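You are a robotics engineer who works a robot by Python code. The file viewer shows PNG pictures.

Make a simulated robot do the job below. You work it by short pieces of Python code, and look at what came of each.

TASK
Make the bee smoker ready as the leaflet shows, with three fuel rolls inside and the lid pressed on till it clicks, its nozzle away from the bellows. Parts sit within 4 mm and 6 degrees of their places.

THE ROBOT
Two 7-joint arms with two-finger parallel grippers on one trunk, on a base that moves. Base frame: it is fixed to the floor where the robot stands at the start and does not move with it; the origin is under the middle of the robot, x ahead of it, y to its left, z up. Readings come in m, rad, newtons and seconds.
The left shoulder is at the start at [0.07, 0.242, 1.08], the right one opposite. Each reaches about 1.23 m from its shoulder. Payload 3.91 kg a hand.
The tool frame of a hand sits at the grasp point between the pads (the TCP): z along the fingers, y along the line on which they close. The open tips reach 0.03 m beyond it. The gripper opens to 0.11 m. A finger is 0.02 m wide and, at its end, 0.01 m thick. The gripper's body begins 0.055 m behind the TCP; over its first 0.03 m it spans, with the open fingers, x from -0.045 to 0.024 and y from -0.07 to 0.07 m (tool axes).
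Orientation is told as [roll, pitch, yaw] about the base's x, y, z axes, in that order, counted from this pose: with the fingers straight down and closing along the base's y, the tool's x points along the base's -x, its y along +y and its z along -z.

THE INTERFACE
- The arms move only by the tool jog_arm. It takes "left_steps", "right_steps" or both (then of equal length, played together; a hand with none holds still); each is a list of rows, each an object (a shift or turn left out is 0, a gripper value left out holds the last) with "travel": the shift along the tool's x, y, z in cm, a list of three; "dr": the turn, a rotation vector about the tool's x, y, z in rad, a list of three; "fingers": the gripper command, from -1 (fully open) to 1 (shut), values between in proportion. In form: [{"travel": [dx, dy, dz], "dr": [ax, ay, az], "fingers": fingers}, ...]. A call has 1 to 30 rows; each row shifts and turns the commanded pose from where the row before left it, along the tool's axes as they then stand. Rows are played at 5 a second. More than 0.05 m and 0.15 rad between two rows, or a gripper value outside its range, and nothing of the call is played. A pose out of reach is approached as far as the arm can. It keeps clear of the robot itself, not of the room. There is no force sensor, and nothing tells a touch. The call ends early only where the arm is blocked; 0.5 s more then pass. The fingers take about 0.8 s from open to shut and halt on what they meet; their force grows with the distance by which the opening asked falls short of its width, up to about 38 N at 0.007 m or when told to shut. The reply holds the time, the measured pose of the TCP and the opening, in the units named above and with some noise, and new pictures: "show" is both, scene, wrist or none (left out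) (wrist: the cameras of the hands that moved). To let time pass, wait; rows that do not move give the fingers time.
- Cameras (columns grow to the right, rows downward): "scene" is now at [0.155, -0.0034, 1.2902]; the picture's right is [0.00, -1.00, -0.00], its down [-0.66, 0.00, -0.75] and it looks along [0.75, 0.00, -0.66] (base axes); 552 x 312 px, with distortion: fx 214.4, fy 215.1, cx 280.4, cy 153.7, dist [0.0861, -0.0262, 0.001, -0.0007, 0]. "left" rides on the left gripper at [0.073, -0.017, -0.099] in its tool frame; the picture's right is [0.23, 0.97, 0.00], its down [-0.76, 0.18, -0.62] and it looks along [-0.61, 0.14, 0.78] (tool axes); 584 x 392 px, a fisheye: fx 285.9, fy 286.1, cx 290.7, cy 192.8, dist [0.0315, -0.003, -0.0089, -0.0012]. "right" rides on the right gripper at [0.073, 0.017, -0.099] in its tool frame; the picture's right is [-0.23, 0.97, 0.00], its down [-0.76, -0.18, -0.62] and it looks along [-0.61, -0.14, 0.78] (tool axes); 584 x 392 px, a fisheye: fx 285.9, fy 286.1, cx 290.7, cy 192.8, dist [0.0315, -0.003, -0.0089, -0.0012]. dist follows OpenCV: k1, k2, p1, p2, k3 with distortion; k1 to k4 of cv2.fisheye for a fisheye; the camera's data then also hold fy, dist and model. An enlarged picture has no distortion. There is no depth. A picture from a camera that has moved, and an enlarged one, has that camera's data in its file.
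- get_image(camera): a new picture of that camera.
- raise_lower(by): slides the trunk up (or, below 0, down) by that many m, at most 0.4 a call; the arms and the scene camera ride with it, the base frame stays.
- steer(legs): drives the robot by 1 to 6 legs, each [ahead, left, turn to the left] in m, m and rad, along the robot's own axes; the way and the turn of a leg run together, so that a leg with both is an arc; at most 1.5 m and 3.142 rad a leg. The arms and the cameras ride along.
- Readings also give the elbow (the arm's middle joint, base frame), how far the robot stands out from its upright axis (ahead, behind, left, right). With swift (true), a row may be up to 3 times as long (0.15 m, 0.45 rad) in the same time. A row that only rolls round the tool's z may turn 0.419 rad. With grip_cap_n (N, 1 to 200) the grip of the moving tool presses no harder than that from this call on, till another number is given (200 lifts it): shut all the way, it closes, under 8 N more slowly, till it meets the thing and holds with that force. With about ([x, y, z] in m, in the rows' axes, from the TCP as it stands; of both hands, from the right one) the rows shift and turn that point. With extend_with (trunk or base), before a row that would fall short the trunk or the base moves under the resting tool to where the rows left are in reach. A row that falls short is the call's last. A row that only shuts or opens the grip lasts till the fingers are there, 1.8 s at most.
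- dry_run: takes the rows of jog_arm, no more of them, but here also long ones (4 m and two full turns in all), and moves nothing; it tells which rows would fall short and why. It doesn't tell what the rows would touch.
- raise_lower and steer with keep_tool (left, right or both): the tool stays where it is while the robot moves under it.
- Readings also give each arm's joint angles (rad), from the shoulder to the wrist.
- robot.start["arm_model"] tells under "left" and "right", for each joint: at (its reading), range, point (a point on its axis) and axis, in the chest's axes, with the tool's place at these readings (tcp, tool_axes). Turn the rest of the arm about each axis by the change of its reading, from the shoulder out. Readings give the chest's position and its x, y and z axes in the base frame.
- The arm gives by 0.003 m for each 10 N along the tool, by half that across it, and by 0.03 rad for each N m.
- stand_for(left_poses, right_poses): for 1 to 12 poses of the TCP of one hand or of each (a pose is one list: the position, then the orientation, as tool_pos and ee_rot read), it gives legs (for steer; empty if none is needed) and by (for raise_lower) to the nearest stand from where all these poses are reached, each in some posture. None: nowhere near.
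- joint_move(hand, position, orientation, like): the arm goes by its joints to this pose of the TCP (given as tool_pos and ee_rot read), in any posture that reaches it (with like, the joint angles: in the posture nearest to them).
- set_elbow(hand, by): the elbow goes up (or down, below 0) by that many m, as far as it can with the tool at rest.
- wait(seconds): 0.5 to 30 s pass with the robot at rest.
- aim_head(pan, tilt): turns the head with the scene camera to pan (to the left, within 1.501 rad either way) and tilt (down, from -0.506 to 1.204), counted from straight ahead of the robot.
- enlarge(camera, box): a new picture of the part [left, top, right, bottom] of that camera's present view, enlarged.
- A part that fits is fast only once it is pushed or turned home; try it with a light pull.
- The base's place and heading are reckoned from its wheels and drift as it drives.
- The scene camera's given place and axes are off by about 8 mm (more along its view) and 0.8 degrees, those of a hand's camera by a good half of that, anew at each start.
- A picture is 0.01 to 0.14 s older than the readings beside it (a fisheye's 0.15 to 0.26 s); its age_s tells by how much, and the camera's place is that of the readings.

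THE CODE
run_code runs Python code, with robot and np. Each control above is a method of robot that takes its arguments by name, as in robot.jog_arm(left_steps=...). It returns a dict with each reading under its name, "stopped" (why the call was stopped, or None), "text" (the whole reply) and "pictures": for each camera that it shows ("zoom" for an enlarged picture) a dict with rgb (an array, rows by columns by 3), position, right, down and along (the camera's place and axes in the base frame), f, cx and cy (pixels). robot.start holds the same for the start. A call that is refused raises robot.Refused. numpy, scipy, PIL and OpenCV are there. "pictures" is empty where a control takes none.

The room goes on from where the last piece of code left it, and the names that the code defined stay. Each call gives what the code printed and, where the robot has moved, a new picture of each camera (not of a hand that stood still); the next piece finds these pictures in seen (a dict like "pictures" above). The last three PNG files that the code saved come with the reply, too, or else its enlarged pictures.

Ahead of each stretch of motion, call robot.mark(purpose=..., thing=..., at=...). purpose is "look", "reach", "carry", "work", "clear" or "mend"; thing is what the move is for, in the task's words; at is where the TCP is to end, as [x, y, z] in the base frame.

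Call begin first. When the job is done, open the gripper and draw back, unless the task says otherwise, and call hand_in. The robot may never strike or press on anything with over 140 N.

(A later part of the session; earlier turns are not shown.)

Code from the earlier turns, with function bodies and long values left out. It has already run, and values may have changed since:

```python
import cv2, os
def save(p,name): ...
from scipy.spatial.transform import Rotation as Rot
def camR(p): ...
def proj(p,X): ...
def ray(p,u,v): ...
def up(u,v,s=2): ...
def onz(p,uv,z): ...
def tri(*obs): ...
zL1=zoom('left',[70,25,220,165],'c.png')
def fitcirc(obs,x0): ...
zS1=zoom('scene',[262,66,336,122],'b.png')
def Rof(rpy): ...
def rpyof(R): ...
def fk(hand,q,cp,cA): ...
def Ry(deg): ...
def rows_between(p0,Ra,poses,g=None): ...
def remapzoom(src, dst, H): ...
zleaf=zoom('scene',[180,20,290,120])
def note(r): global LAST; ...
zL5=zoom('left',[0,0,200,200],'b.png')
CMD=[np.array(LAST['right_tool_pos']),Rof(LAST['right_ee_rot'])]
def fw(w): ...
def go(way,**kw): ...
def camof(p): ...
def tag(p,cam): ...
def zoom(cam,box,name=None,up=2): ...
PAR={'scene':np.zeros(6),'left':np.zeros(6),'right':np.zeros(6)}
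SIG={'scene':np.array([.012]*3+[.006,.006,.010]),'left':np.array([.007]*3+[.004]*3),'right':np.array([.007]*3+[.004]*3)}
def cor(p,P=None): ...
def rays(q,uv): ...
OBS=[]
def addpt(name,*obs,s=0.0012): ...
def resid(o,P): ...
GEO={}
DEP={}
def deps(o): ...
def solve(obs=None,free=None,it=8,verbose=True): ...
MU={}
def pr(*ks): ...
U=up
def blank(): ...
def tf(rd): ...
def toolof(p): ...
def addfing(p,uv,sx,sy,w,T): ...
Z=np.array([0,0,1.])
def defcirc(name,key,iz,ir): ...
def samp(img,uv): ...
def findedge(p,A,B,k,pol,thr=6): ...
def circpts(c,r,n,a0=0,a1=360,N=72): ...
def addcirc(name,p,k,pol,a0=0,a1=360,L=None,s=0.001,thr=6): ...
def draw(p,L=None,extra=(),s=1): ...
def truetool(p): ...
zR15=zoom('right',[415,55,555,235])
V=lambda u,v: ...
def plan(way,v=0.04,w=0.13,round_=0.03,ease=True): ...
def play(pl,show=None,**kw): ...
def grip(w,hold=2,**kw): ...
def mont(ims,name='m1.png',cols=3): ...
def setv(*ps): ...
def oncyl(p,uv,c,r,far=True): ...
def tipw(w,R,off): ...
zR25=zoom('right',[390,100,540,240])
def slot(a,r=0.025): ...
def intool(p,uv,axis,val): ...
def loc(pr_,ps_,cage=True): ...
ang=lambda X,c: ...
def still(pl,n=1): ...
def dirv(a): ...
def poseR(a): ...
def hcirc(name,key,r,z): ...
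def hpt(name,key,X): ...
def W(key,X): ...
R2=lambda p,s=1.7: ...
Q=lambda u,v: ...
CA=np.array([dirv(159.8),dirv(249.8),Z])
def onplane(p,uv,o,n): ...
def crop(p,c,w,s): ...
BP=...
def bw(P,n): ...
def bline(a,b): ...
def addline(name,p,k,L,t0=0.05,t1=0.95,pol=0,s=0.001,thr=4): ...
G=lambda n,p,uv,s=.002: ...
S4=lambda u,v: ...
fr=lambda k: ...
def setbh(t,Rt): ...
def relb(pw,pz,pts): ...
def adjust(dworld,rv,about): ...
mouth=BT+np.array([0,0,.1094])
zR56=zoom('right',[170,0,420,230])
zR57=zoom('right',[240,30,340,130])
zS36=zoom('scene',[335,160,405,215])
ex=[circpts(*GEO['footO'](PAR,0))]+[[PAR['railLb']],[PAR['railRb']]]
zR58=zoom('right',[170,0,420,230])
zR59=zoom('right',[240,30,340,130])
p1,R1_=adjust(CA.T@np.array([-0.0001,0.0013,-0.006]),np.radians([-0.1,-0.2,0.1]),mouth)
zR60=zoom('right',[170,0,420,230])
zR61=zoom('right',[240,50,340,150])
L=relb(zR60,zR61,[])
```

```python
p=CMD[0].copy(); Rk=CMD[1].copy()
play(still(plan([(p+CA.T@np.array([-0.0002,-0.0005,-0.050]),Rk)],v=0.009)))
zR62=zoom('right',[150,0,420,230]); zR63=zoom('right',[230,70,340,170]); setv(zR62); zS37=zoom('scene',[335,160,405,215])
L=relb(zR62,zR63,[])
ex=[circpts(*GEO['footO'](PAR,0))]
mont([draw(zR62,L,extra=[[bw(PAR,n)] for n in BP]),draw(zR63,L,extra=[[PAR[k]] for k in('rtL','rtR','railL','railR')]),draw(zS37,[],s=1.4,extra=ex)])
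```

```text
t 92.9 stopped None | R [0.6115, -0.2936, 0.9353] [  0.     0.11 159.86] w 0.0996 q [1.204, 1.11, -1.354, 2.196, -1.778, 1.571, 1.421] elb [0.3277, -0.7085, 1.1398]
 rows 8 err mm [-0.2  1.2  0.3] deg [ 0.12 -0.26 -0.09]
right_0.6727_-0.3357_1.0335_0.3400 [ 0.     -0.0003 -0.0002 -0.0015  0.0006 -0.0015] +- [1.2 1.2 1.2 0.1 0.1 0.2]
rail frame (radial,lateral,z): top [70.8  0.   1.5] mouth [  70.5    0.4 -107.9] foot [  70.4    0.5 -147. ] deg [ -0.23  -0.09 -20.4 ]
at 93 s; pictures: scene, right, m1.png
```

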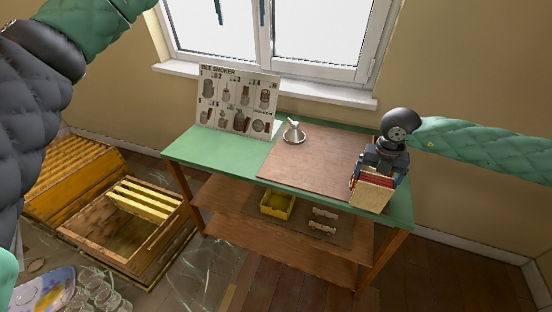

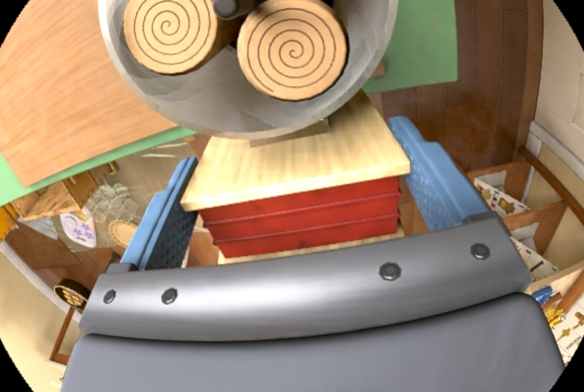

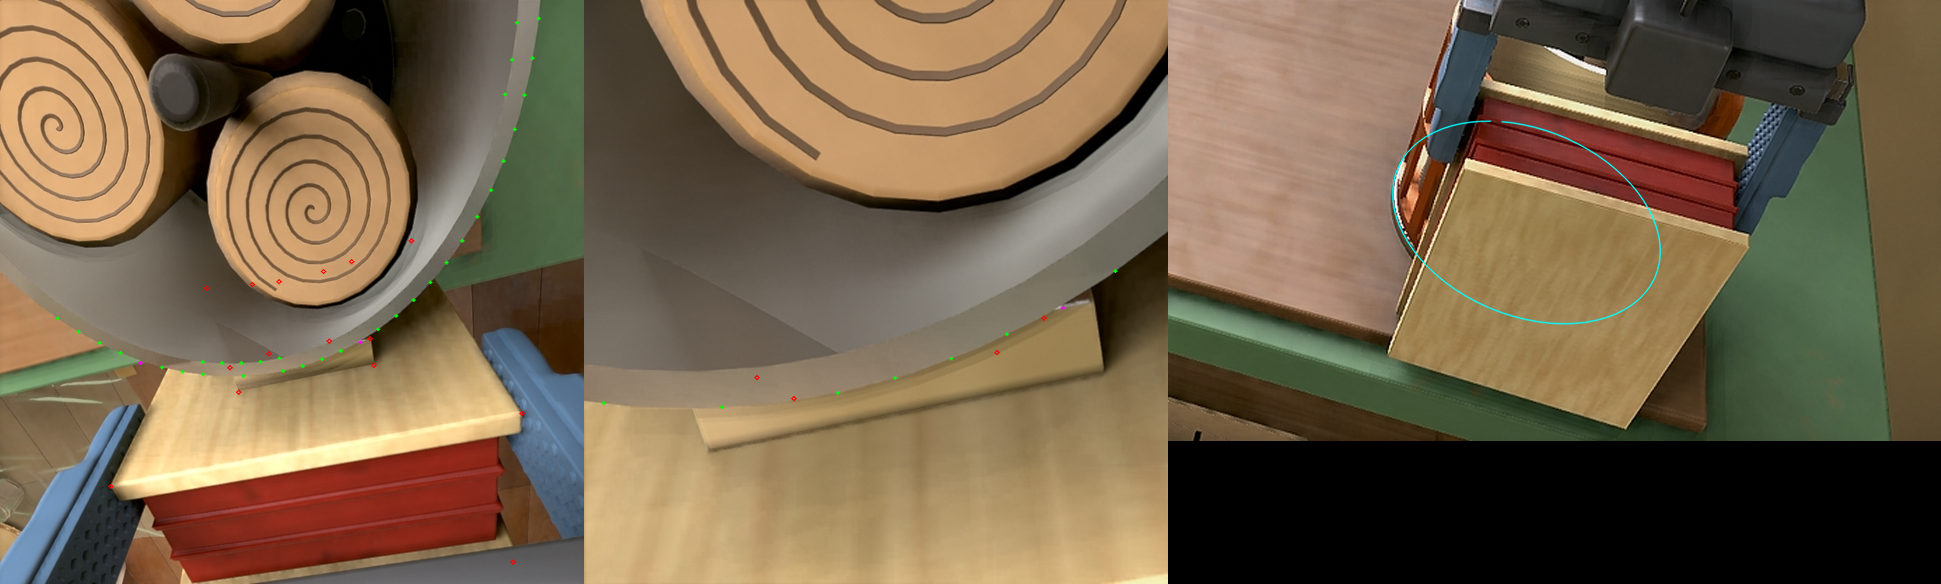

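```python
p=CMD[0].copy()
play(still(plan([(p+[0,0,-0.0055],Rk)],v=0.002,ease=False),2))
zR64=zoom('right',[150,0,420,230]); zR65=zoom('right',[230,70,340,170]); setv(zR64); zS38=zoom('scene',[335,160,405,215])
L=relb(zR64,zR65,[])
mont([cv2.addWeighted(zR62['rgb'],.5,zR64['rgb'],.5,0),draw(zR65,L),draw(zS38,[],s=1.4,extra=ex)])
```

```text
t 94.0 stopped None | R [0.611, -0.2946, 0.9336] [ -0.11   0.11 159.97] w 0.0996 q [1.201, 1.112, -1.354, 2.194, -1.782, 1.566, 1.415] elb [0.3251, -0.7108, 1.1376]
 rows 5 err mm [-0.7  0.2  4.1] deg [ 0.23 -0.3   0.02]
right_0.6741_-0.3362_1.0322_0.3429 [-0.0002 -0.     -0.0001 -0.0005  0.0006  0.0006] +- [1.2 1.2 1.2 0.1 0.1 0.2]
rail frame (radial,lateral,z): top [70.9  0.3 -1.2] mouth [  70.6    0.1 -110.6] foot [  70.5    0.  -149.7] deg [  0.05  -0.19 -20.29]
at 94 s; pictures: scene, m1.png
```

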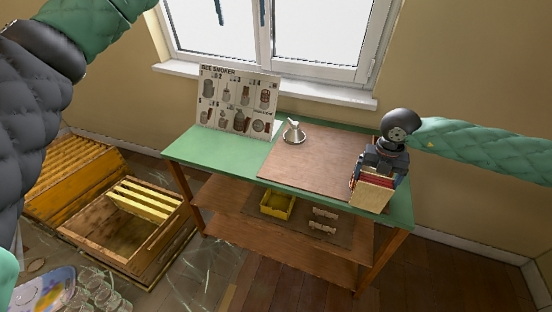

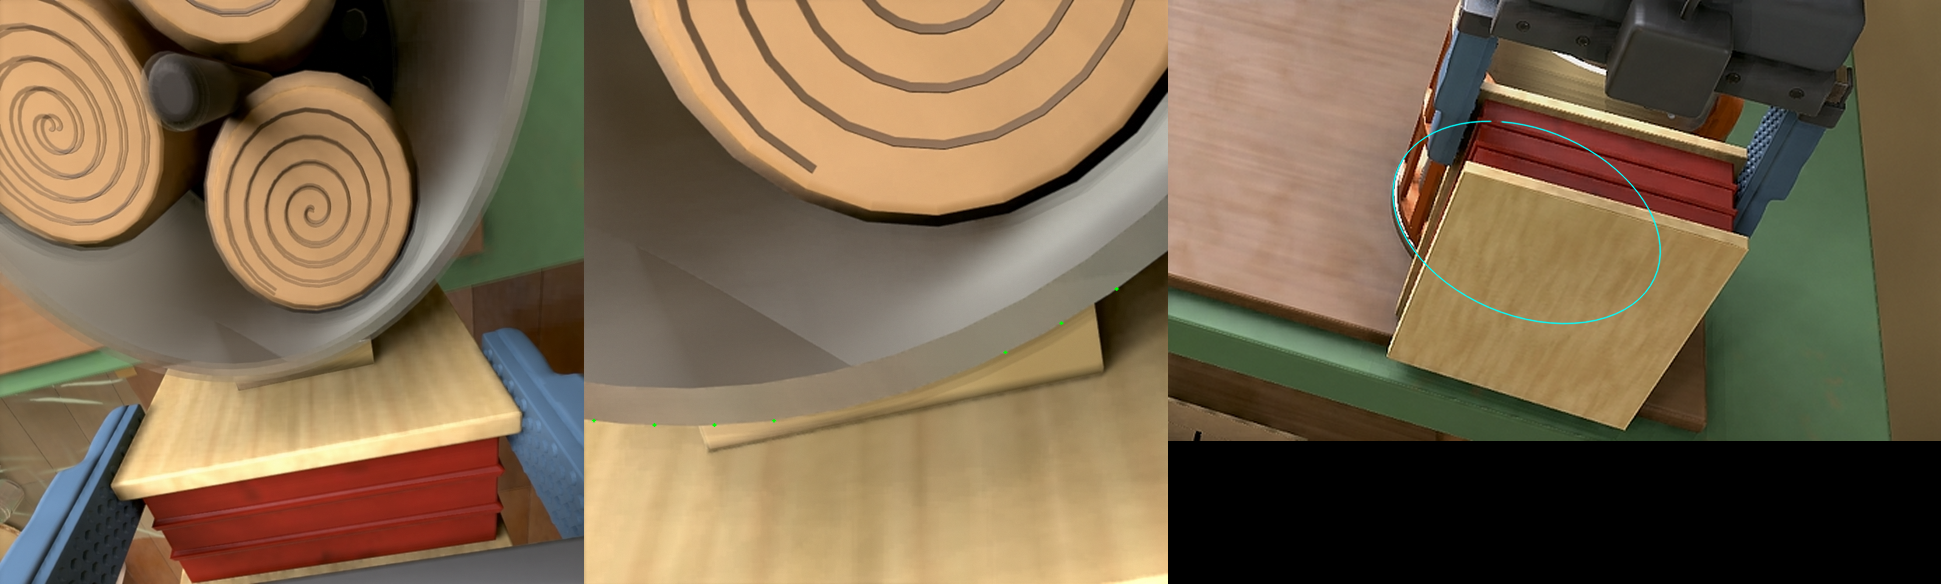

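```python
robot.mark(purpose='clear',thing='bellows',at=[0.612,-0.294,1.0])
go([(CMD[0]+[0,0,0.004],Rk)],ease=False)
grip(0.11,hold=0)
addpt('lfB',(zL5,U(1068,853)),(zR15,V(344,1441-876)),(zleaf,(381,294)),s=.003)
addpt('lfT',(zL5,U(948,1100)),(zleaf,(422,54)),s=.003)
PAR['lid']=np.array([.981,-.061,.804,.054,.049]); defcirc('lidO','lid',2,3); defcirc('lidI','lid',2,4)
PAR['knobc']=np.array([0.881,0.016]); GEO['knobO']=lambda P,p:(np.array([P['lid'][0],P['lid'][1],P['knobc'][0]]),P['knobc'][1],Z); DEP['knobO']=['lid','knobc']
zS39=zoom('scene',[276,108,316,148]); zL10=zoom('left',[155,15,235,95]); setv(zL10)
mont([draw(p,[],extra=[circpts(*GEO[n](PAR,0)) for n in('lidO','lidI','knobO')]+[[PAR['lfB']],[PAR['lfT']]],s=s) for p,s in((zR25,1.5),(zL10,1.5),(zS39,2))],cols=2)
print(PAR['lfB'],PAR['lfT'])
```

```text
t 94.5 stopped None | R [0.6111, -0.2946, 0.9337] [  0.     0.   159.86] w 0.0996 q [1.201, 1.112, -1.354, 2.194, -1.778, 1.569, 1.417] elb [0.3295, -0.7118, 1.1366]
 rows 1 err mm [-0.6  0.2  0.2] deg [ 0.16 -0.15 -0.09]
t 95.0 stopped None | R [0.6112, -0.2947, 0.9341] [  0.    -0.11 159.86] w 0.1097 q [1.201, 1.112, -1.353, 2.194, -1.777, 1.569, 1.417] elb [0.3295, -0.7118, 1.1366]
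Traceback (most recent call last):
  File "code74", line 5, in <module>
    addpt('lfB',(zL5,U(1068,853)),(zR15,V(344,1441-876)),(zleaf,(381,294)),s=.003)
    ~~~~~^^^^^^^^^^^^^^^^^^^^^^^^^^^^^^^^^^^^^^^^^^^^^^^^^^^^^^^^^^^^^^^^^^^^^^^^^
  File "code15", line 30, in addpt
    allo=[(cor(o[2]),o[3][0]) for o in OBS if o[1]==name]; PAR[name]=tri(*allo)[0]
           ~~~^^^^^^
  File "code15", line 18, in cor
    P=P or PAR; a=P[p['cam']]+P.get(p['view'],np.zeros(6)); C=camR(p).T
                    ~^^^^^^^
KeyError: 'cam'
at 95 s; pictures: scene, right
```

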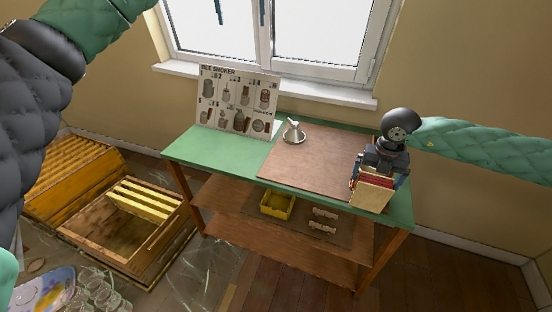

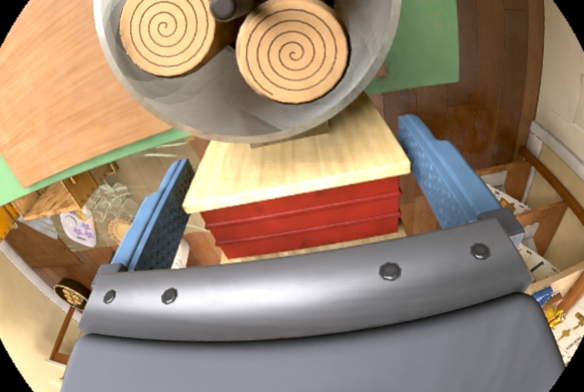

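```python
tag(zleaf,'scene'); OBS[:]=[o for o in OBS if o[1]!='lfB']
addpt('lfB',(zL5,U(1068,853)),(zR15,V(344,1441-876)),(zleaf,(381,294)),s=.003)
addpt('lfT',(zL5,U(948,1100)),(zleaf,(422,54)),s=.003)
PAR['lid']=np.array([.981,-.061,.804,.054,.049]); defcirc('lidO','lid',2,3); defcirc('lidI','lid',2,4)
PAR['knobc']=np.array([0.881,0.016]); GEO['knobO']=lambda P,p:(np.array([P['lid'][0],P['lid'][1],P['knobc'][0]]),P['knobc'][1],Z); DEP['knobO']=['lid','knobc']
zS39=zoom('scene',[276,108,316,148]); zL10=zoom('left',[155,15,235,95]); setv(zL10)
mont([draw(p,[],extra=[circpts(*GEO[n](PAR,0)) for n in('lidO','lidI','knobO')]+[[PAR['lfB']],[PAR['lfT']]],s=s) for p,s in((zR25,1.5),(zL10,1.5),(zS39,2))],cols=2)
print(PAR['lfB'],PAR['lfT'])
```

```text
[0.9574 0.0572 0.7866] [1.1019 0.0079 1.0449]
at 95 s; pictures: m1.png
```

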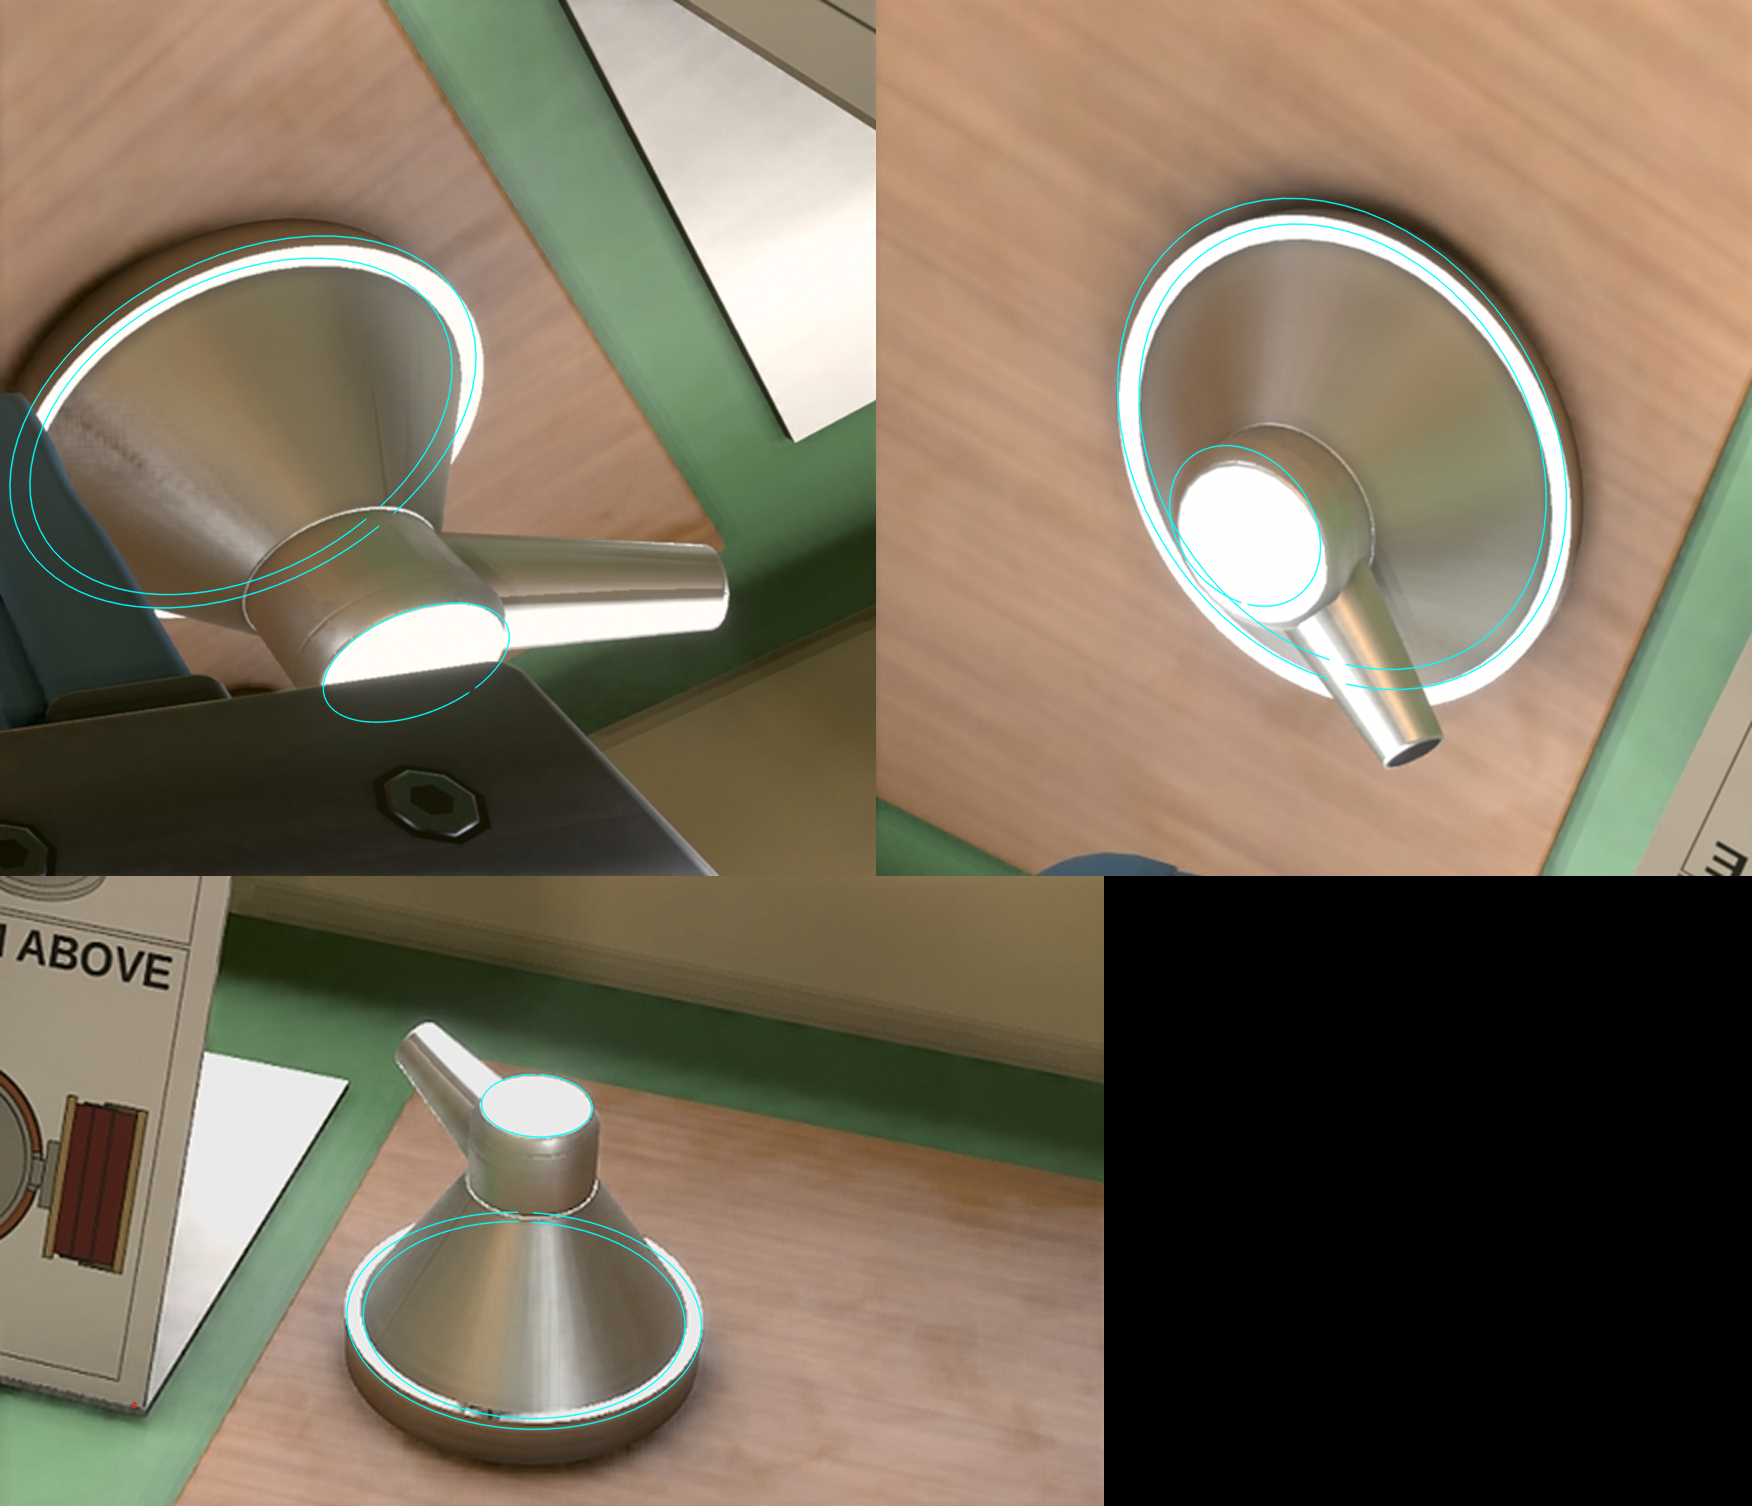

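```python
PAR['lid'][:3]=[.9825,-.0605,.806]
for k in (14,7,4,3):
    for p,a0,a1 in ((zR25,60,230),(zL10,30,380),(zL1,40,300),(zS39,60,290),(zS1,60,150)):
        addcirc('lidO',p,k if p['cam']!='scene' else min(k,4),-1,a0,a1); addcirc('lidI',p,k if p['cam']!='scene' else min(k,4),1,a0,a1)
    for p in (zL10,zS39,zL1,zS1): addcirc('knobO',p,k if p['cam']!='scene' else min(k,4),-1,70,350)
    solve(it=2,verbose=False,free=lambda k:k in('lid','knobc',zL10['view'],zS39['view'],zR25['view']))
addpt('noz',(zR25,V(724,587)),(zL10,V(1414-876,753)),(zS39,U(413,1040-876)),s=.002)
solve(it=3)
pr('lid','knobc','noz','can'); print(ang(PAR['noz'],PAR['lid']),np.linalg.norm(PAR['noz'][:2]-PAR['lid'][:2]))
print('skirt bottom',oncyl(zS39,U(525,1465-876),PAR['lid'],PAR['lid'][3],False),'knob base',oncyl(zS39,U(530,1217-876),PAR['lid'],0.0183,False))
mont([draw(p) for p in(zR25,zL10,zS39)])
```

```text
big pt roll2 left_0.8251_0.1045_1.2574_0.1424 3.2
 big circ cageI left_0.8257_0.1060_1.4064_0.1428 2.1
 big circ cageI right_0.6694_-0.3996_1.1624_-0.1406 2.0
 big pt hold right_0.7765_-0.2781_1.0720_-0.5119 4.2
 big pt hold right_0.7762_-0.2802_1.0723_-0.5110 3.1
lid [ 0.9835 -0.0612  0.8051  0.0546  0.0498] +- [0.7 0.6 1.1 0.2 0.2]
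knobc [0.8789 0.016 ] +- [1.1 0.1]
noz [ 1.0214 -0.0251  0.8778] +- [1.8 0.8 1.6]
can [ 0.6826 -0.3198  0.9397  0.0499  0.0468] +- [0.3 0.3 0.8 0.1 0.1]
43.62076582106212 0.05237356627697948
skirt bottom [ 0.9289 -0.0607  0.7887] knob base [ 0.9653 -0.0602  0.8527]
at 95 s; pictures: m1.png
```

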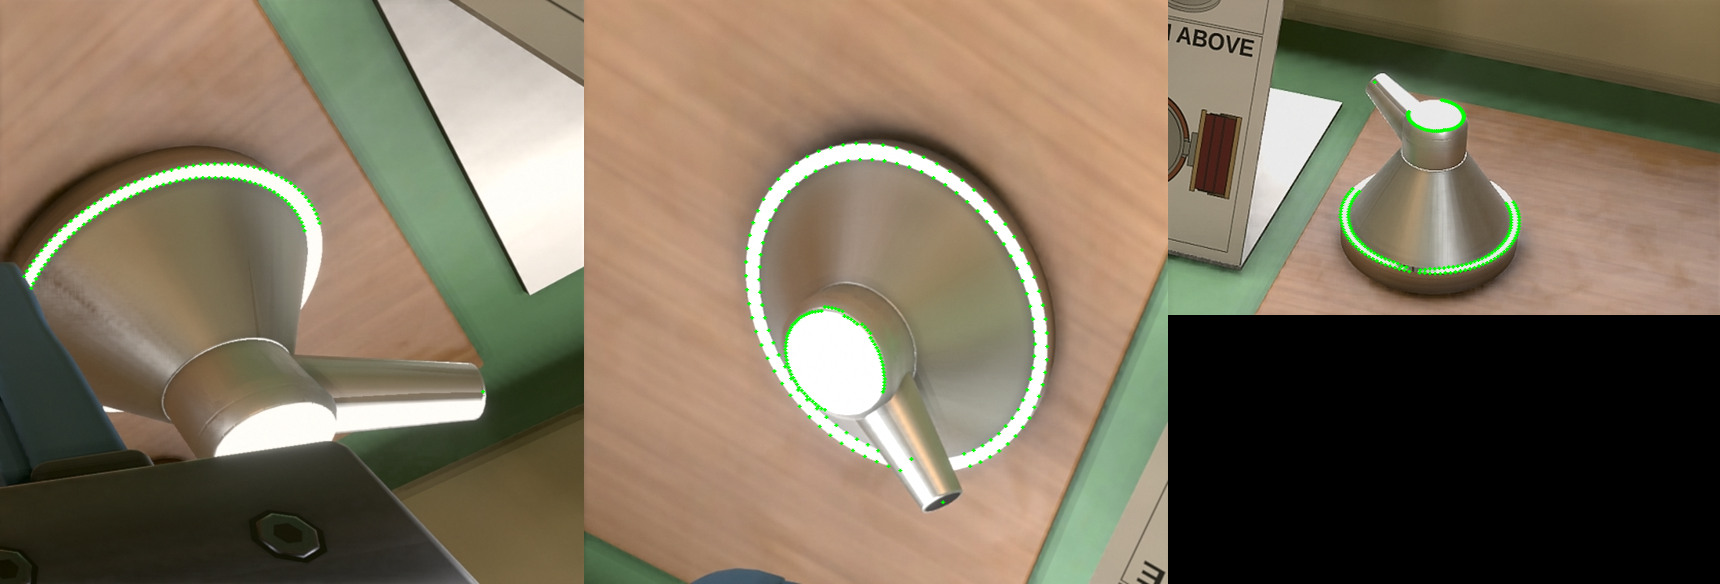

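```python
RL=Ry(-142); gl=np.array([0.9835,-0.0622,0.8835])
robot.mark(purpose='reach',thing='lid',at=list(gl))
c=CMD[0].copy()
pl=plan([(c+[0,0,0.06],CMD[1]),(c+[0.04,0.03,0.09],Ry(-195)),(gl+[0,0,0.08],RL,0.062),(gl,RL)],round_=0.015,v=0.04)
play(still(pl))
zR66=zoom('right',[190,0,400,240]); zS40=zoom('scene',[266,95,326,150]); setv(zR66)
t,Rt=toolof(zR66); print(t,Rt.T@(np.array([*PAR['lid'][:2],PAR['knobc'][0]])-t))
ex=[circpts(*GEO[n](PAR,0)) for n in('lidO','knobO')]
mont([draw(zR66,[],extra=ex,s=1.4),draw(zS40,[],s=2,extra=ex)])
```

```text
t 99.6 stopped None | R [0.9836, -0.0598, 0.882] [   0.17   -0.11 -141.86] w 0.0615 q [1.347, 0.319, -1.44, 1.087, -1.798, 1.52, 0.096] elb [0.5845, -0.3756, 1.1153]
 rows 18 err mm [ 0.1  2.4 -1.5] deg [-0.21 -0.02  0.14]
[ 0.9806 -0.0603  0.8837] [0.0017 0.0025 0.0047]
at 100 s; pictures: scene, right, m1.png
```

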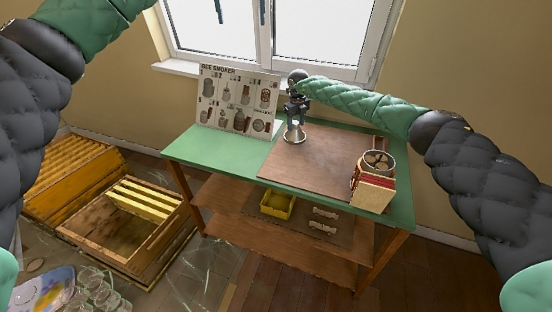

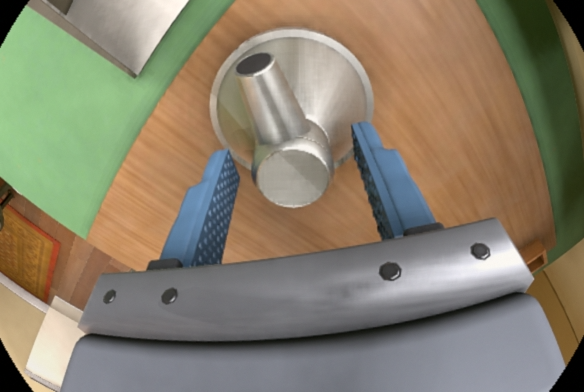

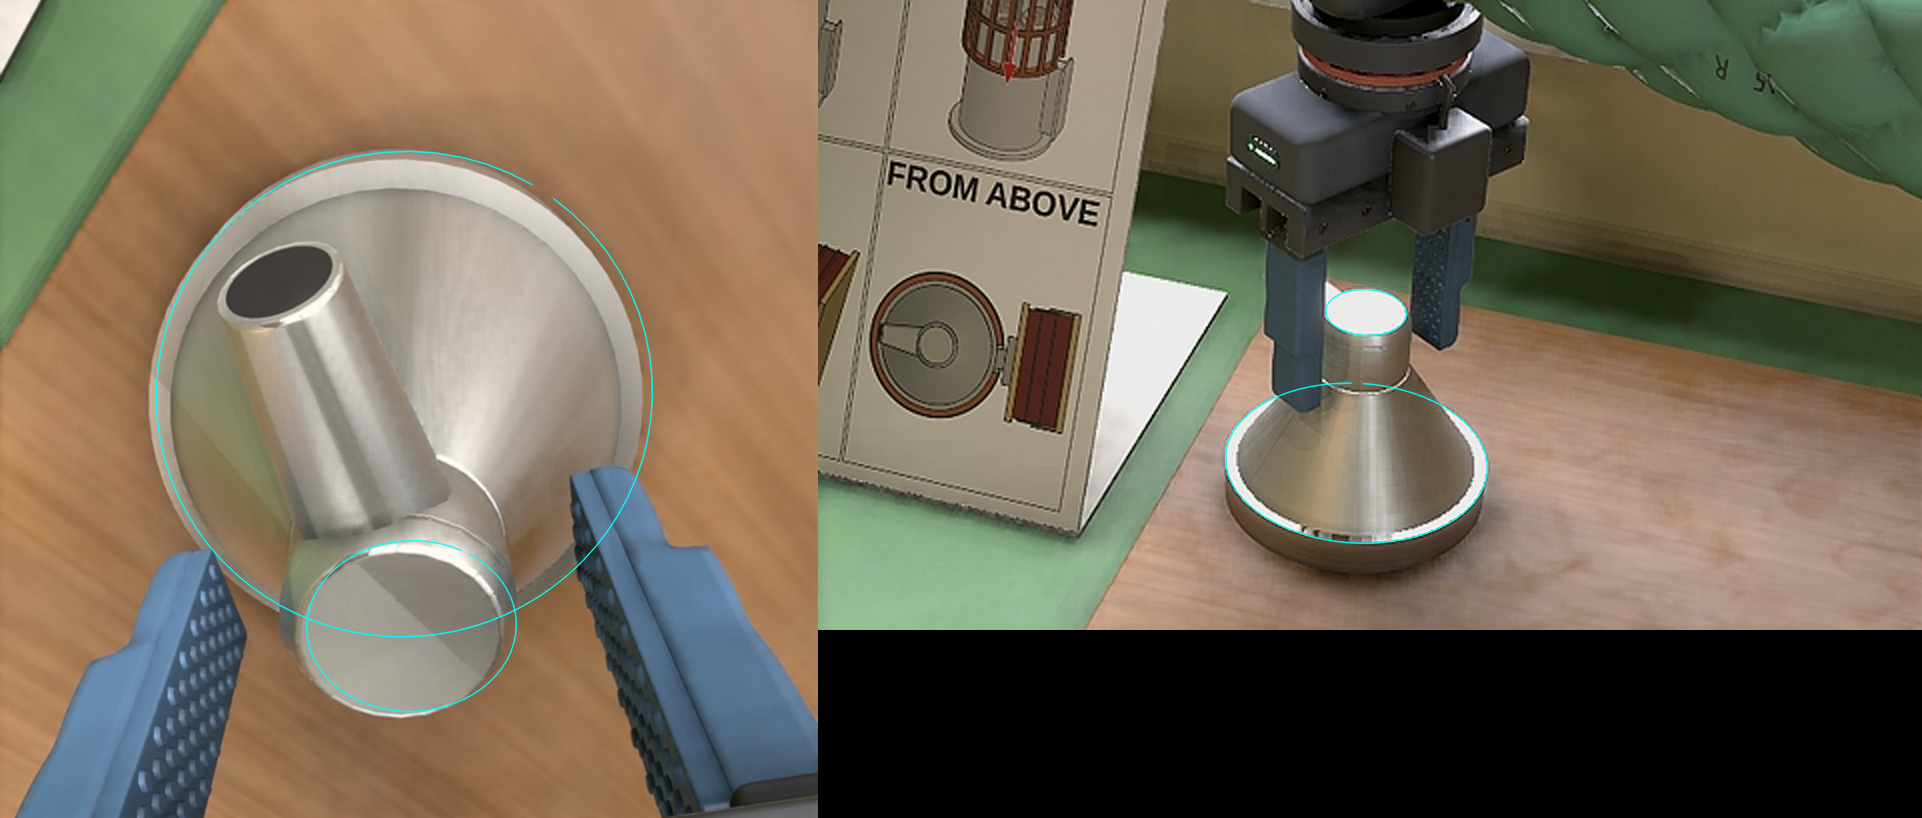

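```python
go([(CMD[0]+[0,0,0.0028],RL)],ease=False)
grip(0,hold=3)
zR67=zoom('right',[190,0,400,240])
robot.mark(purpose='carry',thing='lid',at=[0.6826,-0.3198,1.02])
play(still(plan([(CMD[0]+[0,0,0.035],RL)],v=0.012)))
zR68=zoom('right',[190,0,400,240]); zS41=zoom('scene',[266,95,326,150]); setv(zR68)
# lid frame: origin = centre of the flange's top, +x along the nozzle
hcirc('lhO','lh',0.0546,0); hcirc('lhI','lh',0.0498,0); hcirc('lhK','lh',0.0160,0.0738); hcirc('lhB','lh',0.0546,-0.016)
PAR['nz']=np.array([0.0524,0.0727]); MU['nz']=PAR['nz'].copy(); SIG['nz']=np.array([.003,.003])
GEO['lhN']=lambda P,p:P['lh'][:3]+poseR(P['lh'])@np.array([P['nz'][0],0,P['nz'][1]]); DEP['lhN']=['lh','nz']
t,Rt=toolof(zR68); h4=dict(zR68,view='right_fixed')
PAR['lh']=np.array([*(t+Rt@[0.001,0,0.080]),0,0,np.radians(43.6)])
L=[]; SIG[zS41['view']]=np.array([.001]*3+[.001]*3)
for k in (8,4,3):
    addcirc('lhO',h4,k,0,-60,140,L=L); addcirc('lhI',h4,k,0,-60,140,L=L)
    addcirc('lhO',zS41,min(k,5),-1,60,290,L=L); addcirc('lhI',zS41,min(k,5),1,60,290,L=L); addcirc('lhK',zS41,min(k,5),-1,150,350,L=L); addcirc('lhB',zS41,min(k,4),0,110,240,L=L)
    if k<8: addcirc('lhK',h4,k,0,150,290,L=L)
    solve(L,free=lambda k:k in('lh',zS41['view']),it=4,verbose=k==3)
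pr('lh',zS41['view']); print(Rt.T@(PAR['lh'][:3]-t),np.degrees(PAR['lh'][3:]))
ex=[circpts(*GEO[n](PAR,0)) for n in('lhK',)]+[[GEO['lhN'](PAR,0)]]
mont([cv2.addWeighted(zR67['rgb'],.5,zR68['rgb'],.5,0),draw(h4,L,extra=ex),draw(zS41,L,s=1.4,extra=ex)])
```

```text
t 100.2 stopped None | R [0.9831, -0.0624, 0.886] [   0.17   -0.11 -141.86] w 0.0615 q [1.349, 0.321, -1.438, 1.089, -1.796, 1.522, 0.096] elb [0.5815, -0.3788, 1.1167]
 rows 1 err mm [-0.4 -0.2 -0.3] deg [-0.21 -0.02  0.14]
t 101.6 stopped None | R [0.9828, -0.0623, 0.8864] [   0.06   -0.06 -141.86] w 0.0368 q [1.349, 0.321, -1.438, 1.091, -1.796, 1.52, 0.096] elb [0.5856, -0.3795, 1.1164]
t 103.2 stopped None | R [0.9823, -0.0622, 0.9203] [   0.11   -0.06 -141.98] w 0.0368 q [1.381, 0.332, -1.426, 1.114, -1.778, 1.555, 0.106] elb [0.5846, -0.3829, 1.1321]
 rows 6 err mm [-1.2  0.  -1. ] deg [-0.13 -0.03  0.02]
lh [ 0.9826 -0.0592  0.8407  0.002  -0.0038  0.761 ] +- [ 0.1  0.1  0.3  2.5  3.4 50. ]
scene_0.1608_0.0010_1.4378_0.0011 [-0.0004 -0.0011 -0.0001 -0.0011  0.0005 -0.0001] +- [0.7 0.7 1.  0.7 0.7 1. ]
[ 0.0025 -0.0003  0.0814] [ 0.114  -0.2182 43.6   ]
at 103 s; pictures: scene, right, m1.png
```

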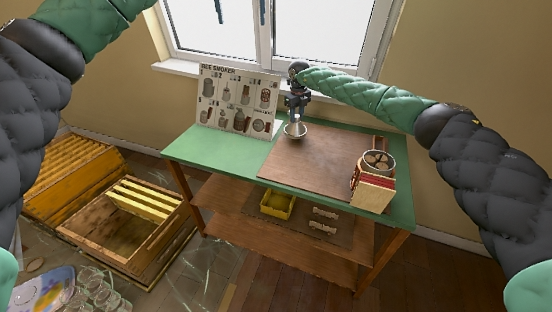

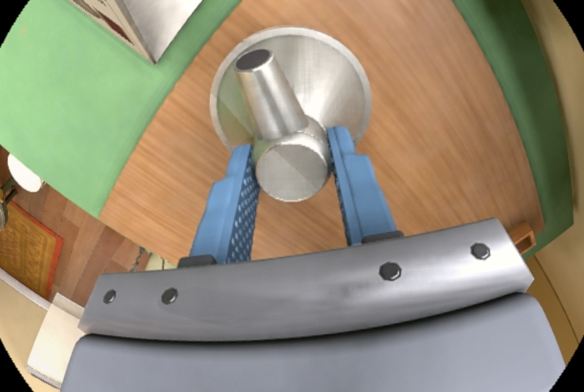

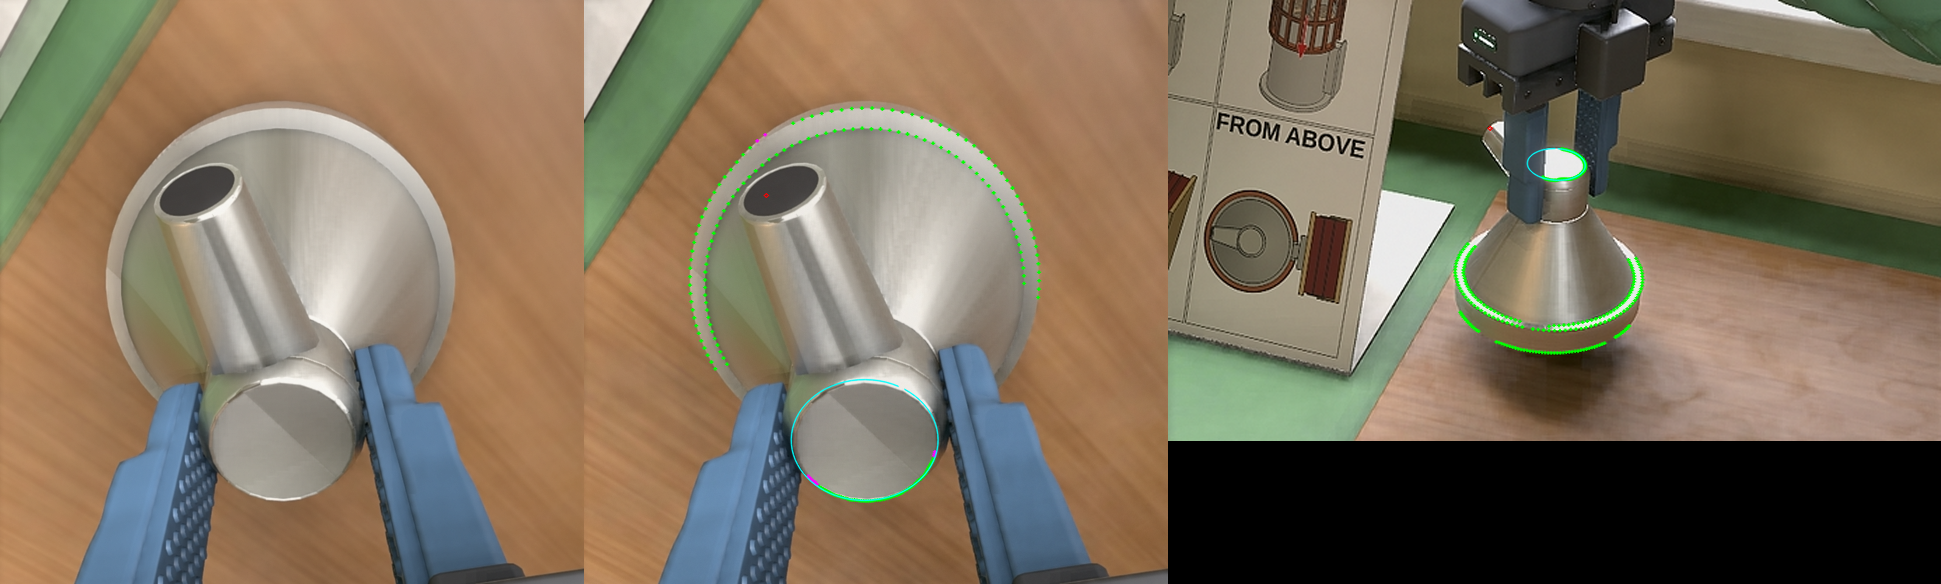

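```python
L.append(G('lhN',h4,(198,191),.002)); L.append(G('lhN',zS41,S4(1491,129),.002))
solve(L,free=lambda k:k in('lh','nz',zS41['view']),it=4); pr('lh','nz'); LT=Rt.T@(PAR['lh'][:3]-t); LR=Rt.T@poseR(PAR['lh']); print(LT,np.degrees(PAR['lh'][3:]),np.degrees(rpyof(Rt)))
zS42=zoom('scene',[340,140,410,218]); zL11=zoom('left',[0,0,40,40]); setv(zL11)
PAR['can2']=PAR['can'].copy(); MU['can2']=PAR['can'].copy(); SIG['can2']=np.array([.003,.003,.0002,.0001,.0001]); defcirc('c2O','can2',2,3); defcirc('c2I','can2',2,4)
L2=[]
for k in (4,3):
    addcirc('c2O',zS42,k,-1,-100,120,L=L2); addcirc('c2I',zS42,k,1,-100,120,L=L2); solve(L2,free=lambda k:k=='can2',it=3)
pr('can','can2')
PAR['bh']=np.array([*(PAR['can'][:3]+0.0703*dirv(159.8)),0,0,np.radians(-20.2)])
mont([draw(zS42,L2,s=2,extra=[[bw(PAR,n)] for n in('tN','tF','oN','oF')]+[[PAR['cNR']]]),zL11['rgb']])
```

```text
lh [ 0.9826 -0.0592  0.8407  0.0019 -0.0038  0.7112] +- [0.1 0.1 0.3 2.5 3.4 7.4]
nz [0.052  0.0716] +- [0.4 1.7]
[ 0.0025 -0.0003  0.0814] [ 0.1074 -0.2198 40.7508] [   0.0238    0.0898 -141.8622]
can [ 0.6826 -0.3198  0.9397  0.0499  0.0468] +- [0.3 0.3 0.8 0.1 0.1]
can2 [ 0.682  -0.3181  0.9397  0.0499  0.0468] +- [0.4 0.3 0.2 0.1 0.1]
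at 103 s; pictures: m1.png
```

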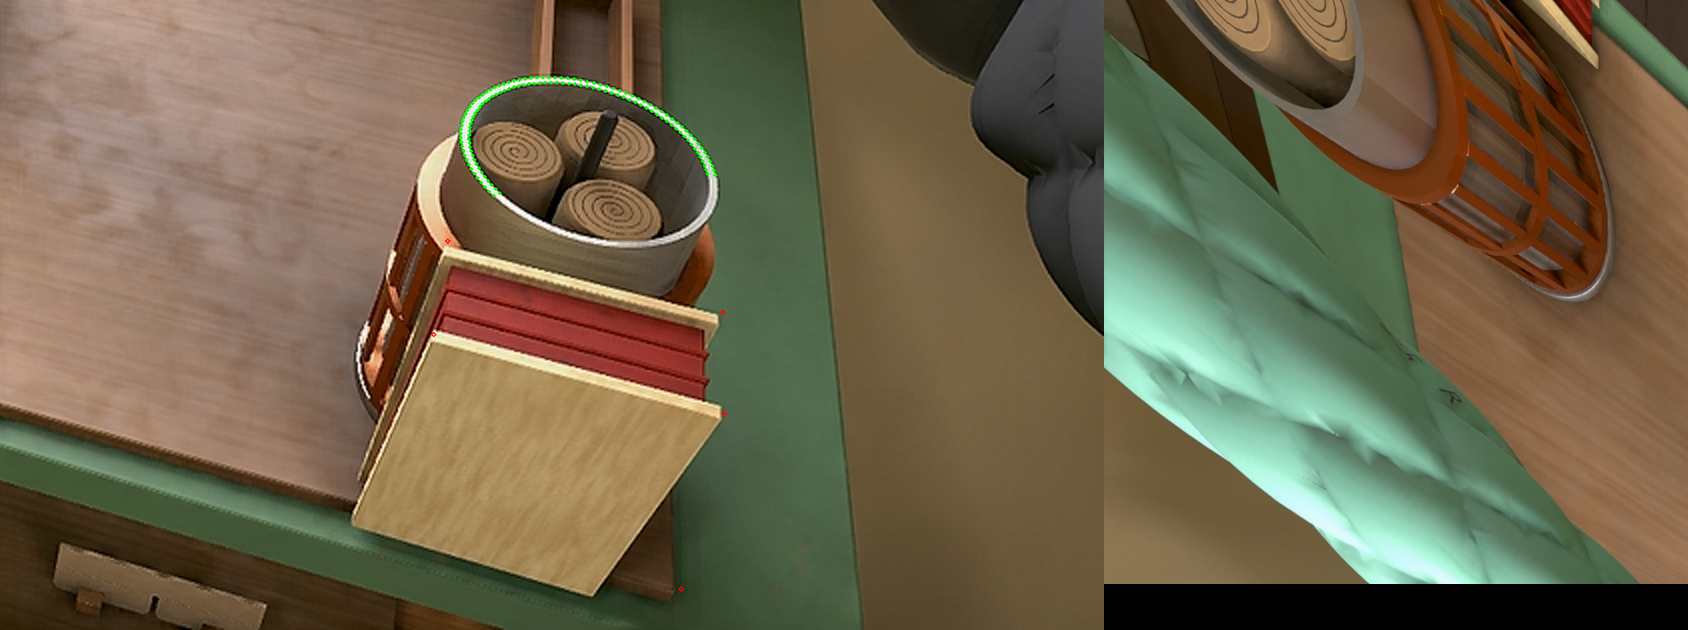

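```python
RM=Ry(-202.8); pm=np.array([*PAR['can'][:2],0])-RM@np.array([LT[0],LT[1],0]); print(pm)
c=CMD[0].copy()
pl=plan([([0.955,-0.09,0.985],Ry(-148)),([0.80,-0.23,1.08],Ry(-183)),(pm+[0,0,1.082],RM),(pm+[0,0,1.043],RM)],round_=0.015,v=0.036)
print([(round(p[2]-.0974,3),round(np.linalg.norm(p[:2]-PAR['can'][:2]),3)) for p,_,_ in pl])
play(still(pl))
zR69=zoom('right',[190,0,400,240]); zR70=zoom('right',[200,0,385,110]); zS43=zoom('scene',[345,128,415,192]); setv(zR69)
t,Rt=toolof(zR69); print(t)
def setlh(t,Rt):
    M=Rt@LR; y=np.arctan2(M[1,0],M[0,0]); rv=Rot.from_matrix(M@Rot.from_euler('z',-y).as_matrix()).as_rotvec(); PAR['lh']=np.array([*(t+Rt@LT),rv[0],rv[1],y])
setlh(t,Rt)
ex=[circpts(*GEO[n](PAR,0)) for n in('lhB','canO','footO')]
mont([draw(zR70,[],s=1.4,extra=ex),draw(zS43,[],s=2)])
```

```text
[ 0.6802 -0.3191  0.    ]
[(np.float64(0.836), np.float64(0.389)), (np.float64(0.866), np.float64(0.37)), (np.float64(0.892), np.float64(0.346)), (np.float64(0.907), np.float64(0.314)), (np.float64(0.922), np.float64(0.281)), (np.float64(0.937), np.float64(0.249)), (np.float64(0.951), np.float64(0.216)), (np.float64(0.966), np.float64(0.183)), (np.float64(0.98), np.float64(0.151)), (np.float64(0.983), np.float64(0.115)), (np.float64(0.984), np.float64(0.08)), (np.float64(0.984), np.float64(0.044)), (np.float64(0.984), np.float64(0.009)), (np.float64(0.958), np.float64(0.002)), (np.float64(0.946), np.float64(0.002))]
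t 107.5 stopped None | R [0.6784, -0.3212, 1.0422] [ -0.06  -0.17 157.33] w 0.0368 q [1.344, 1.079, -1.279, 2.058, -1.63, 1.696, 1.354] elb [0.3518, -0.7033, 1.18]
 rows 16 err mm [-1.8 -2.1 -0.8] deg [0.12 0.14 0.13]
[ 0.6764 -0.3197  1.0433]
at 108 s; pictures: scene, right, m1.png
```

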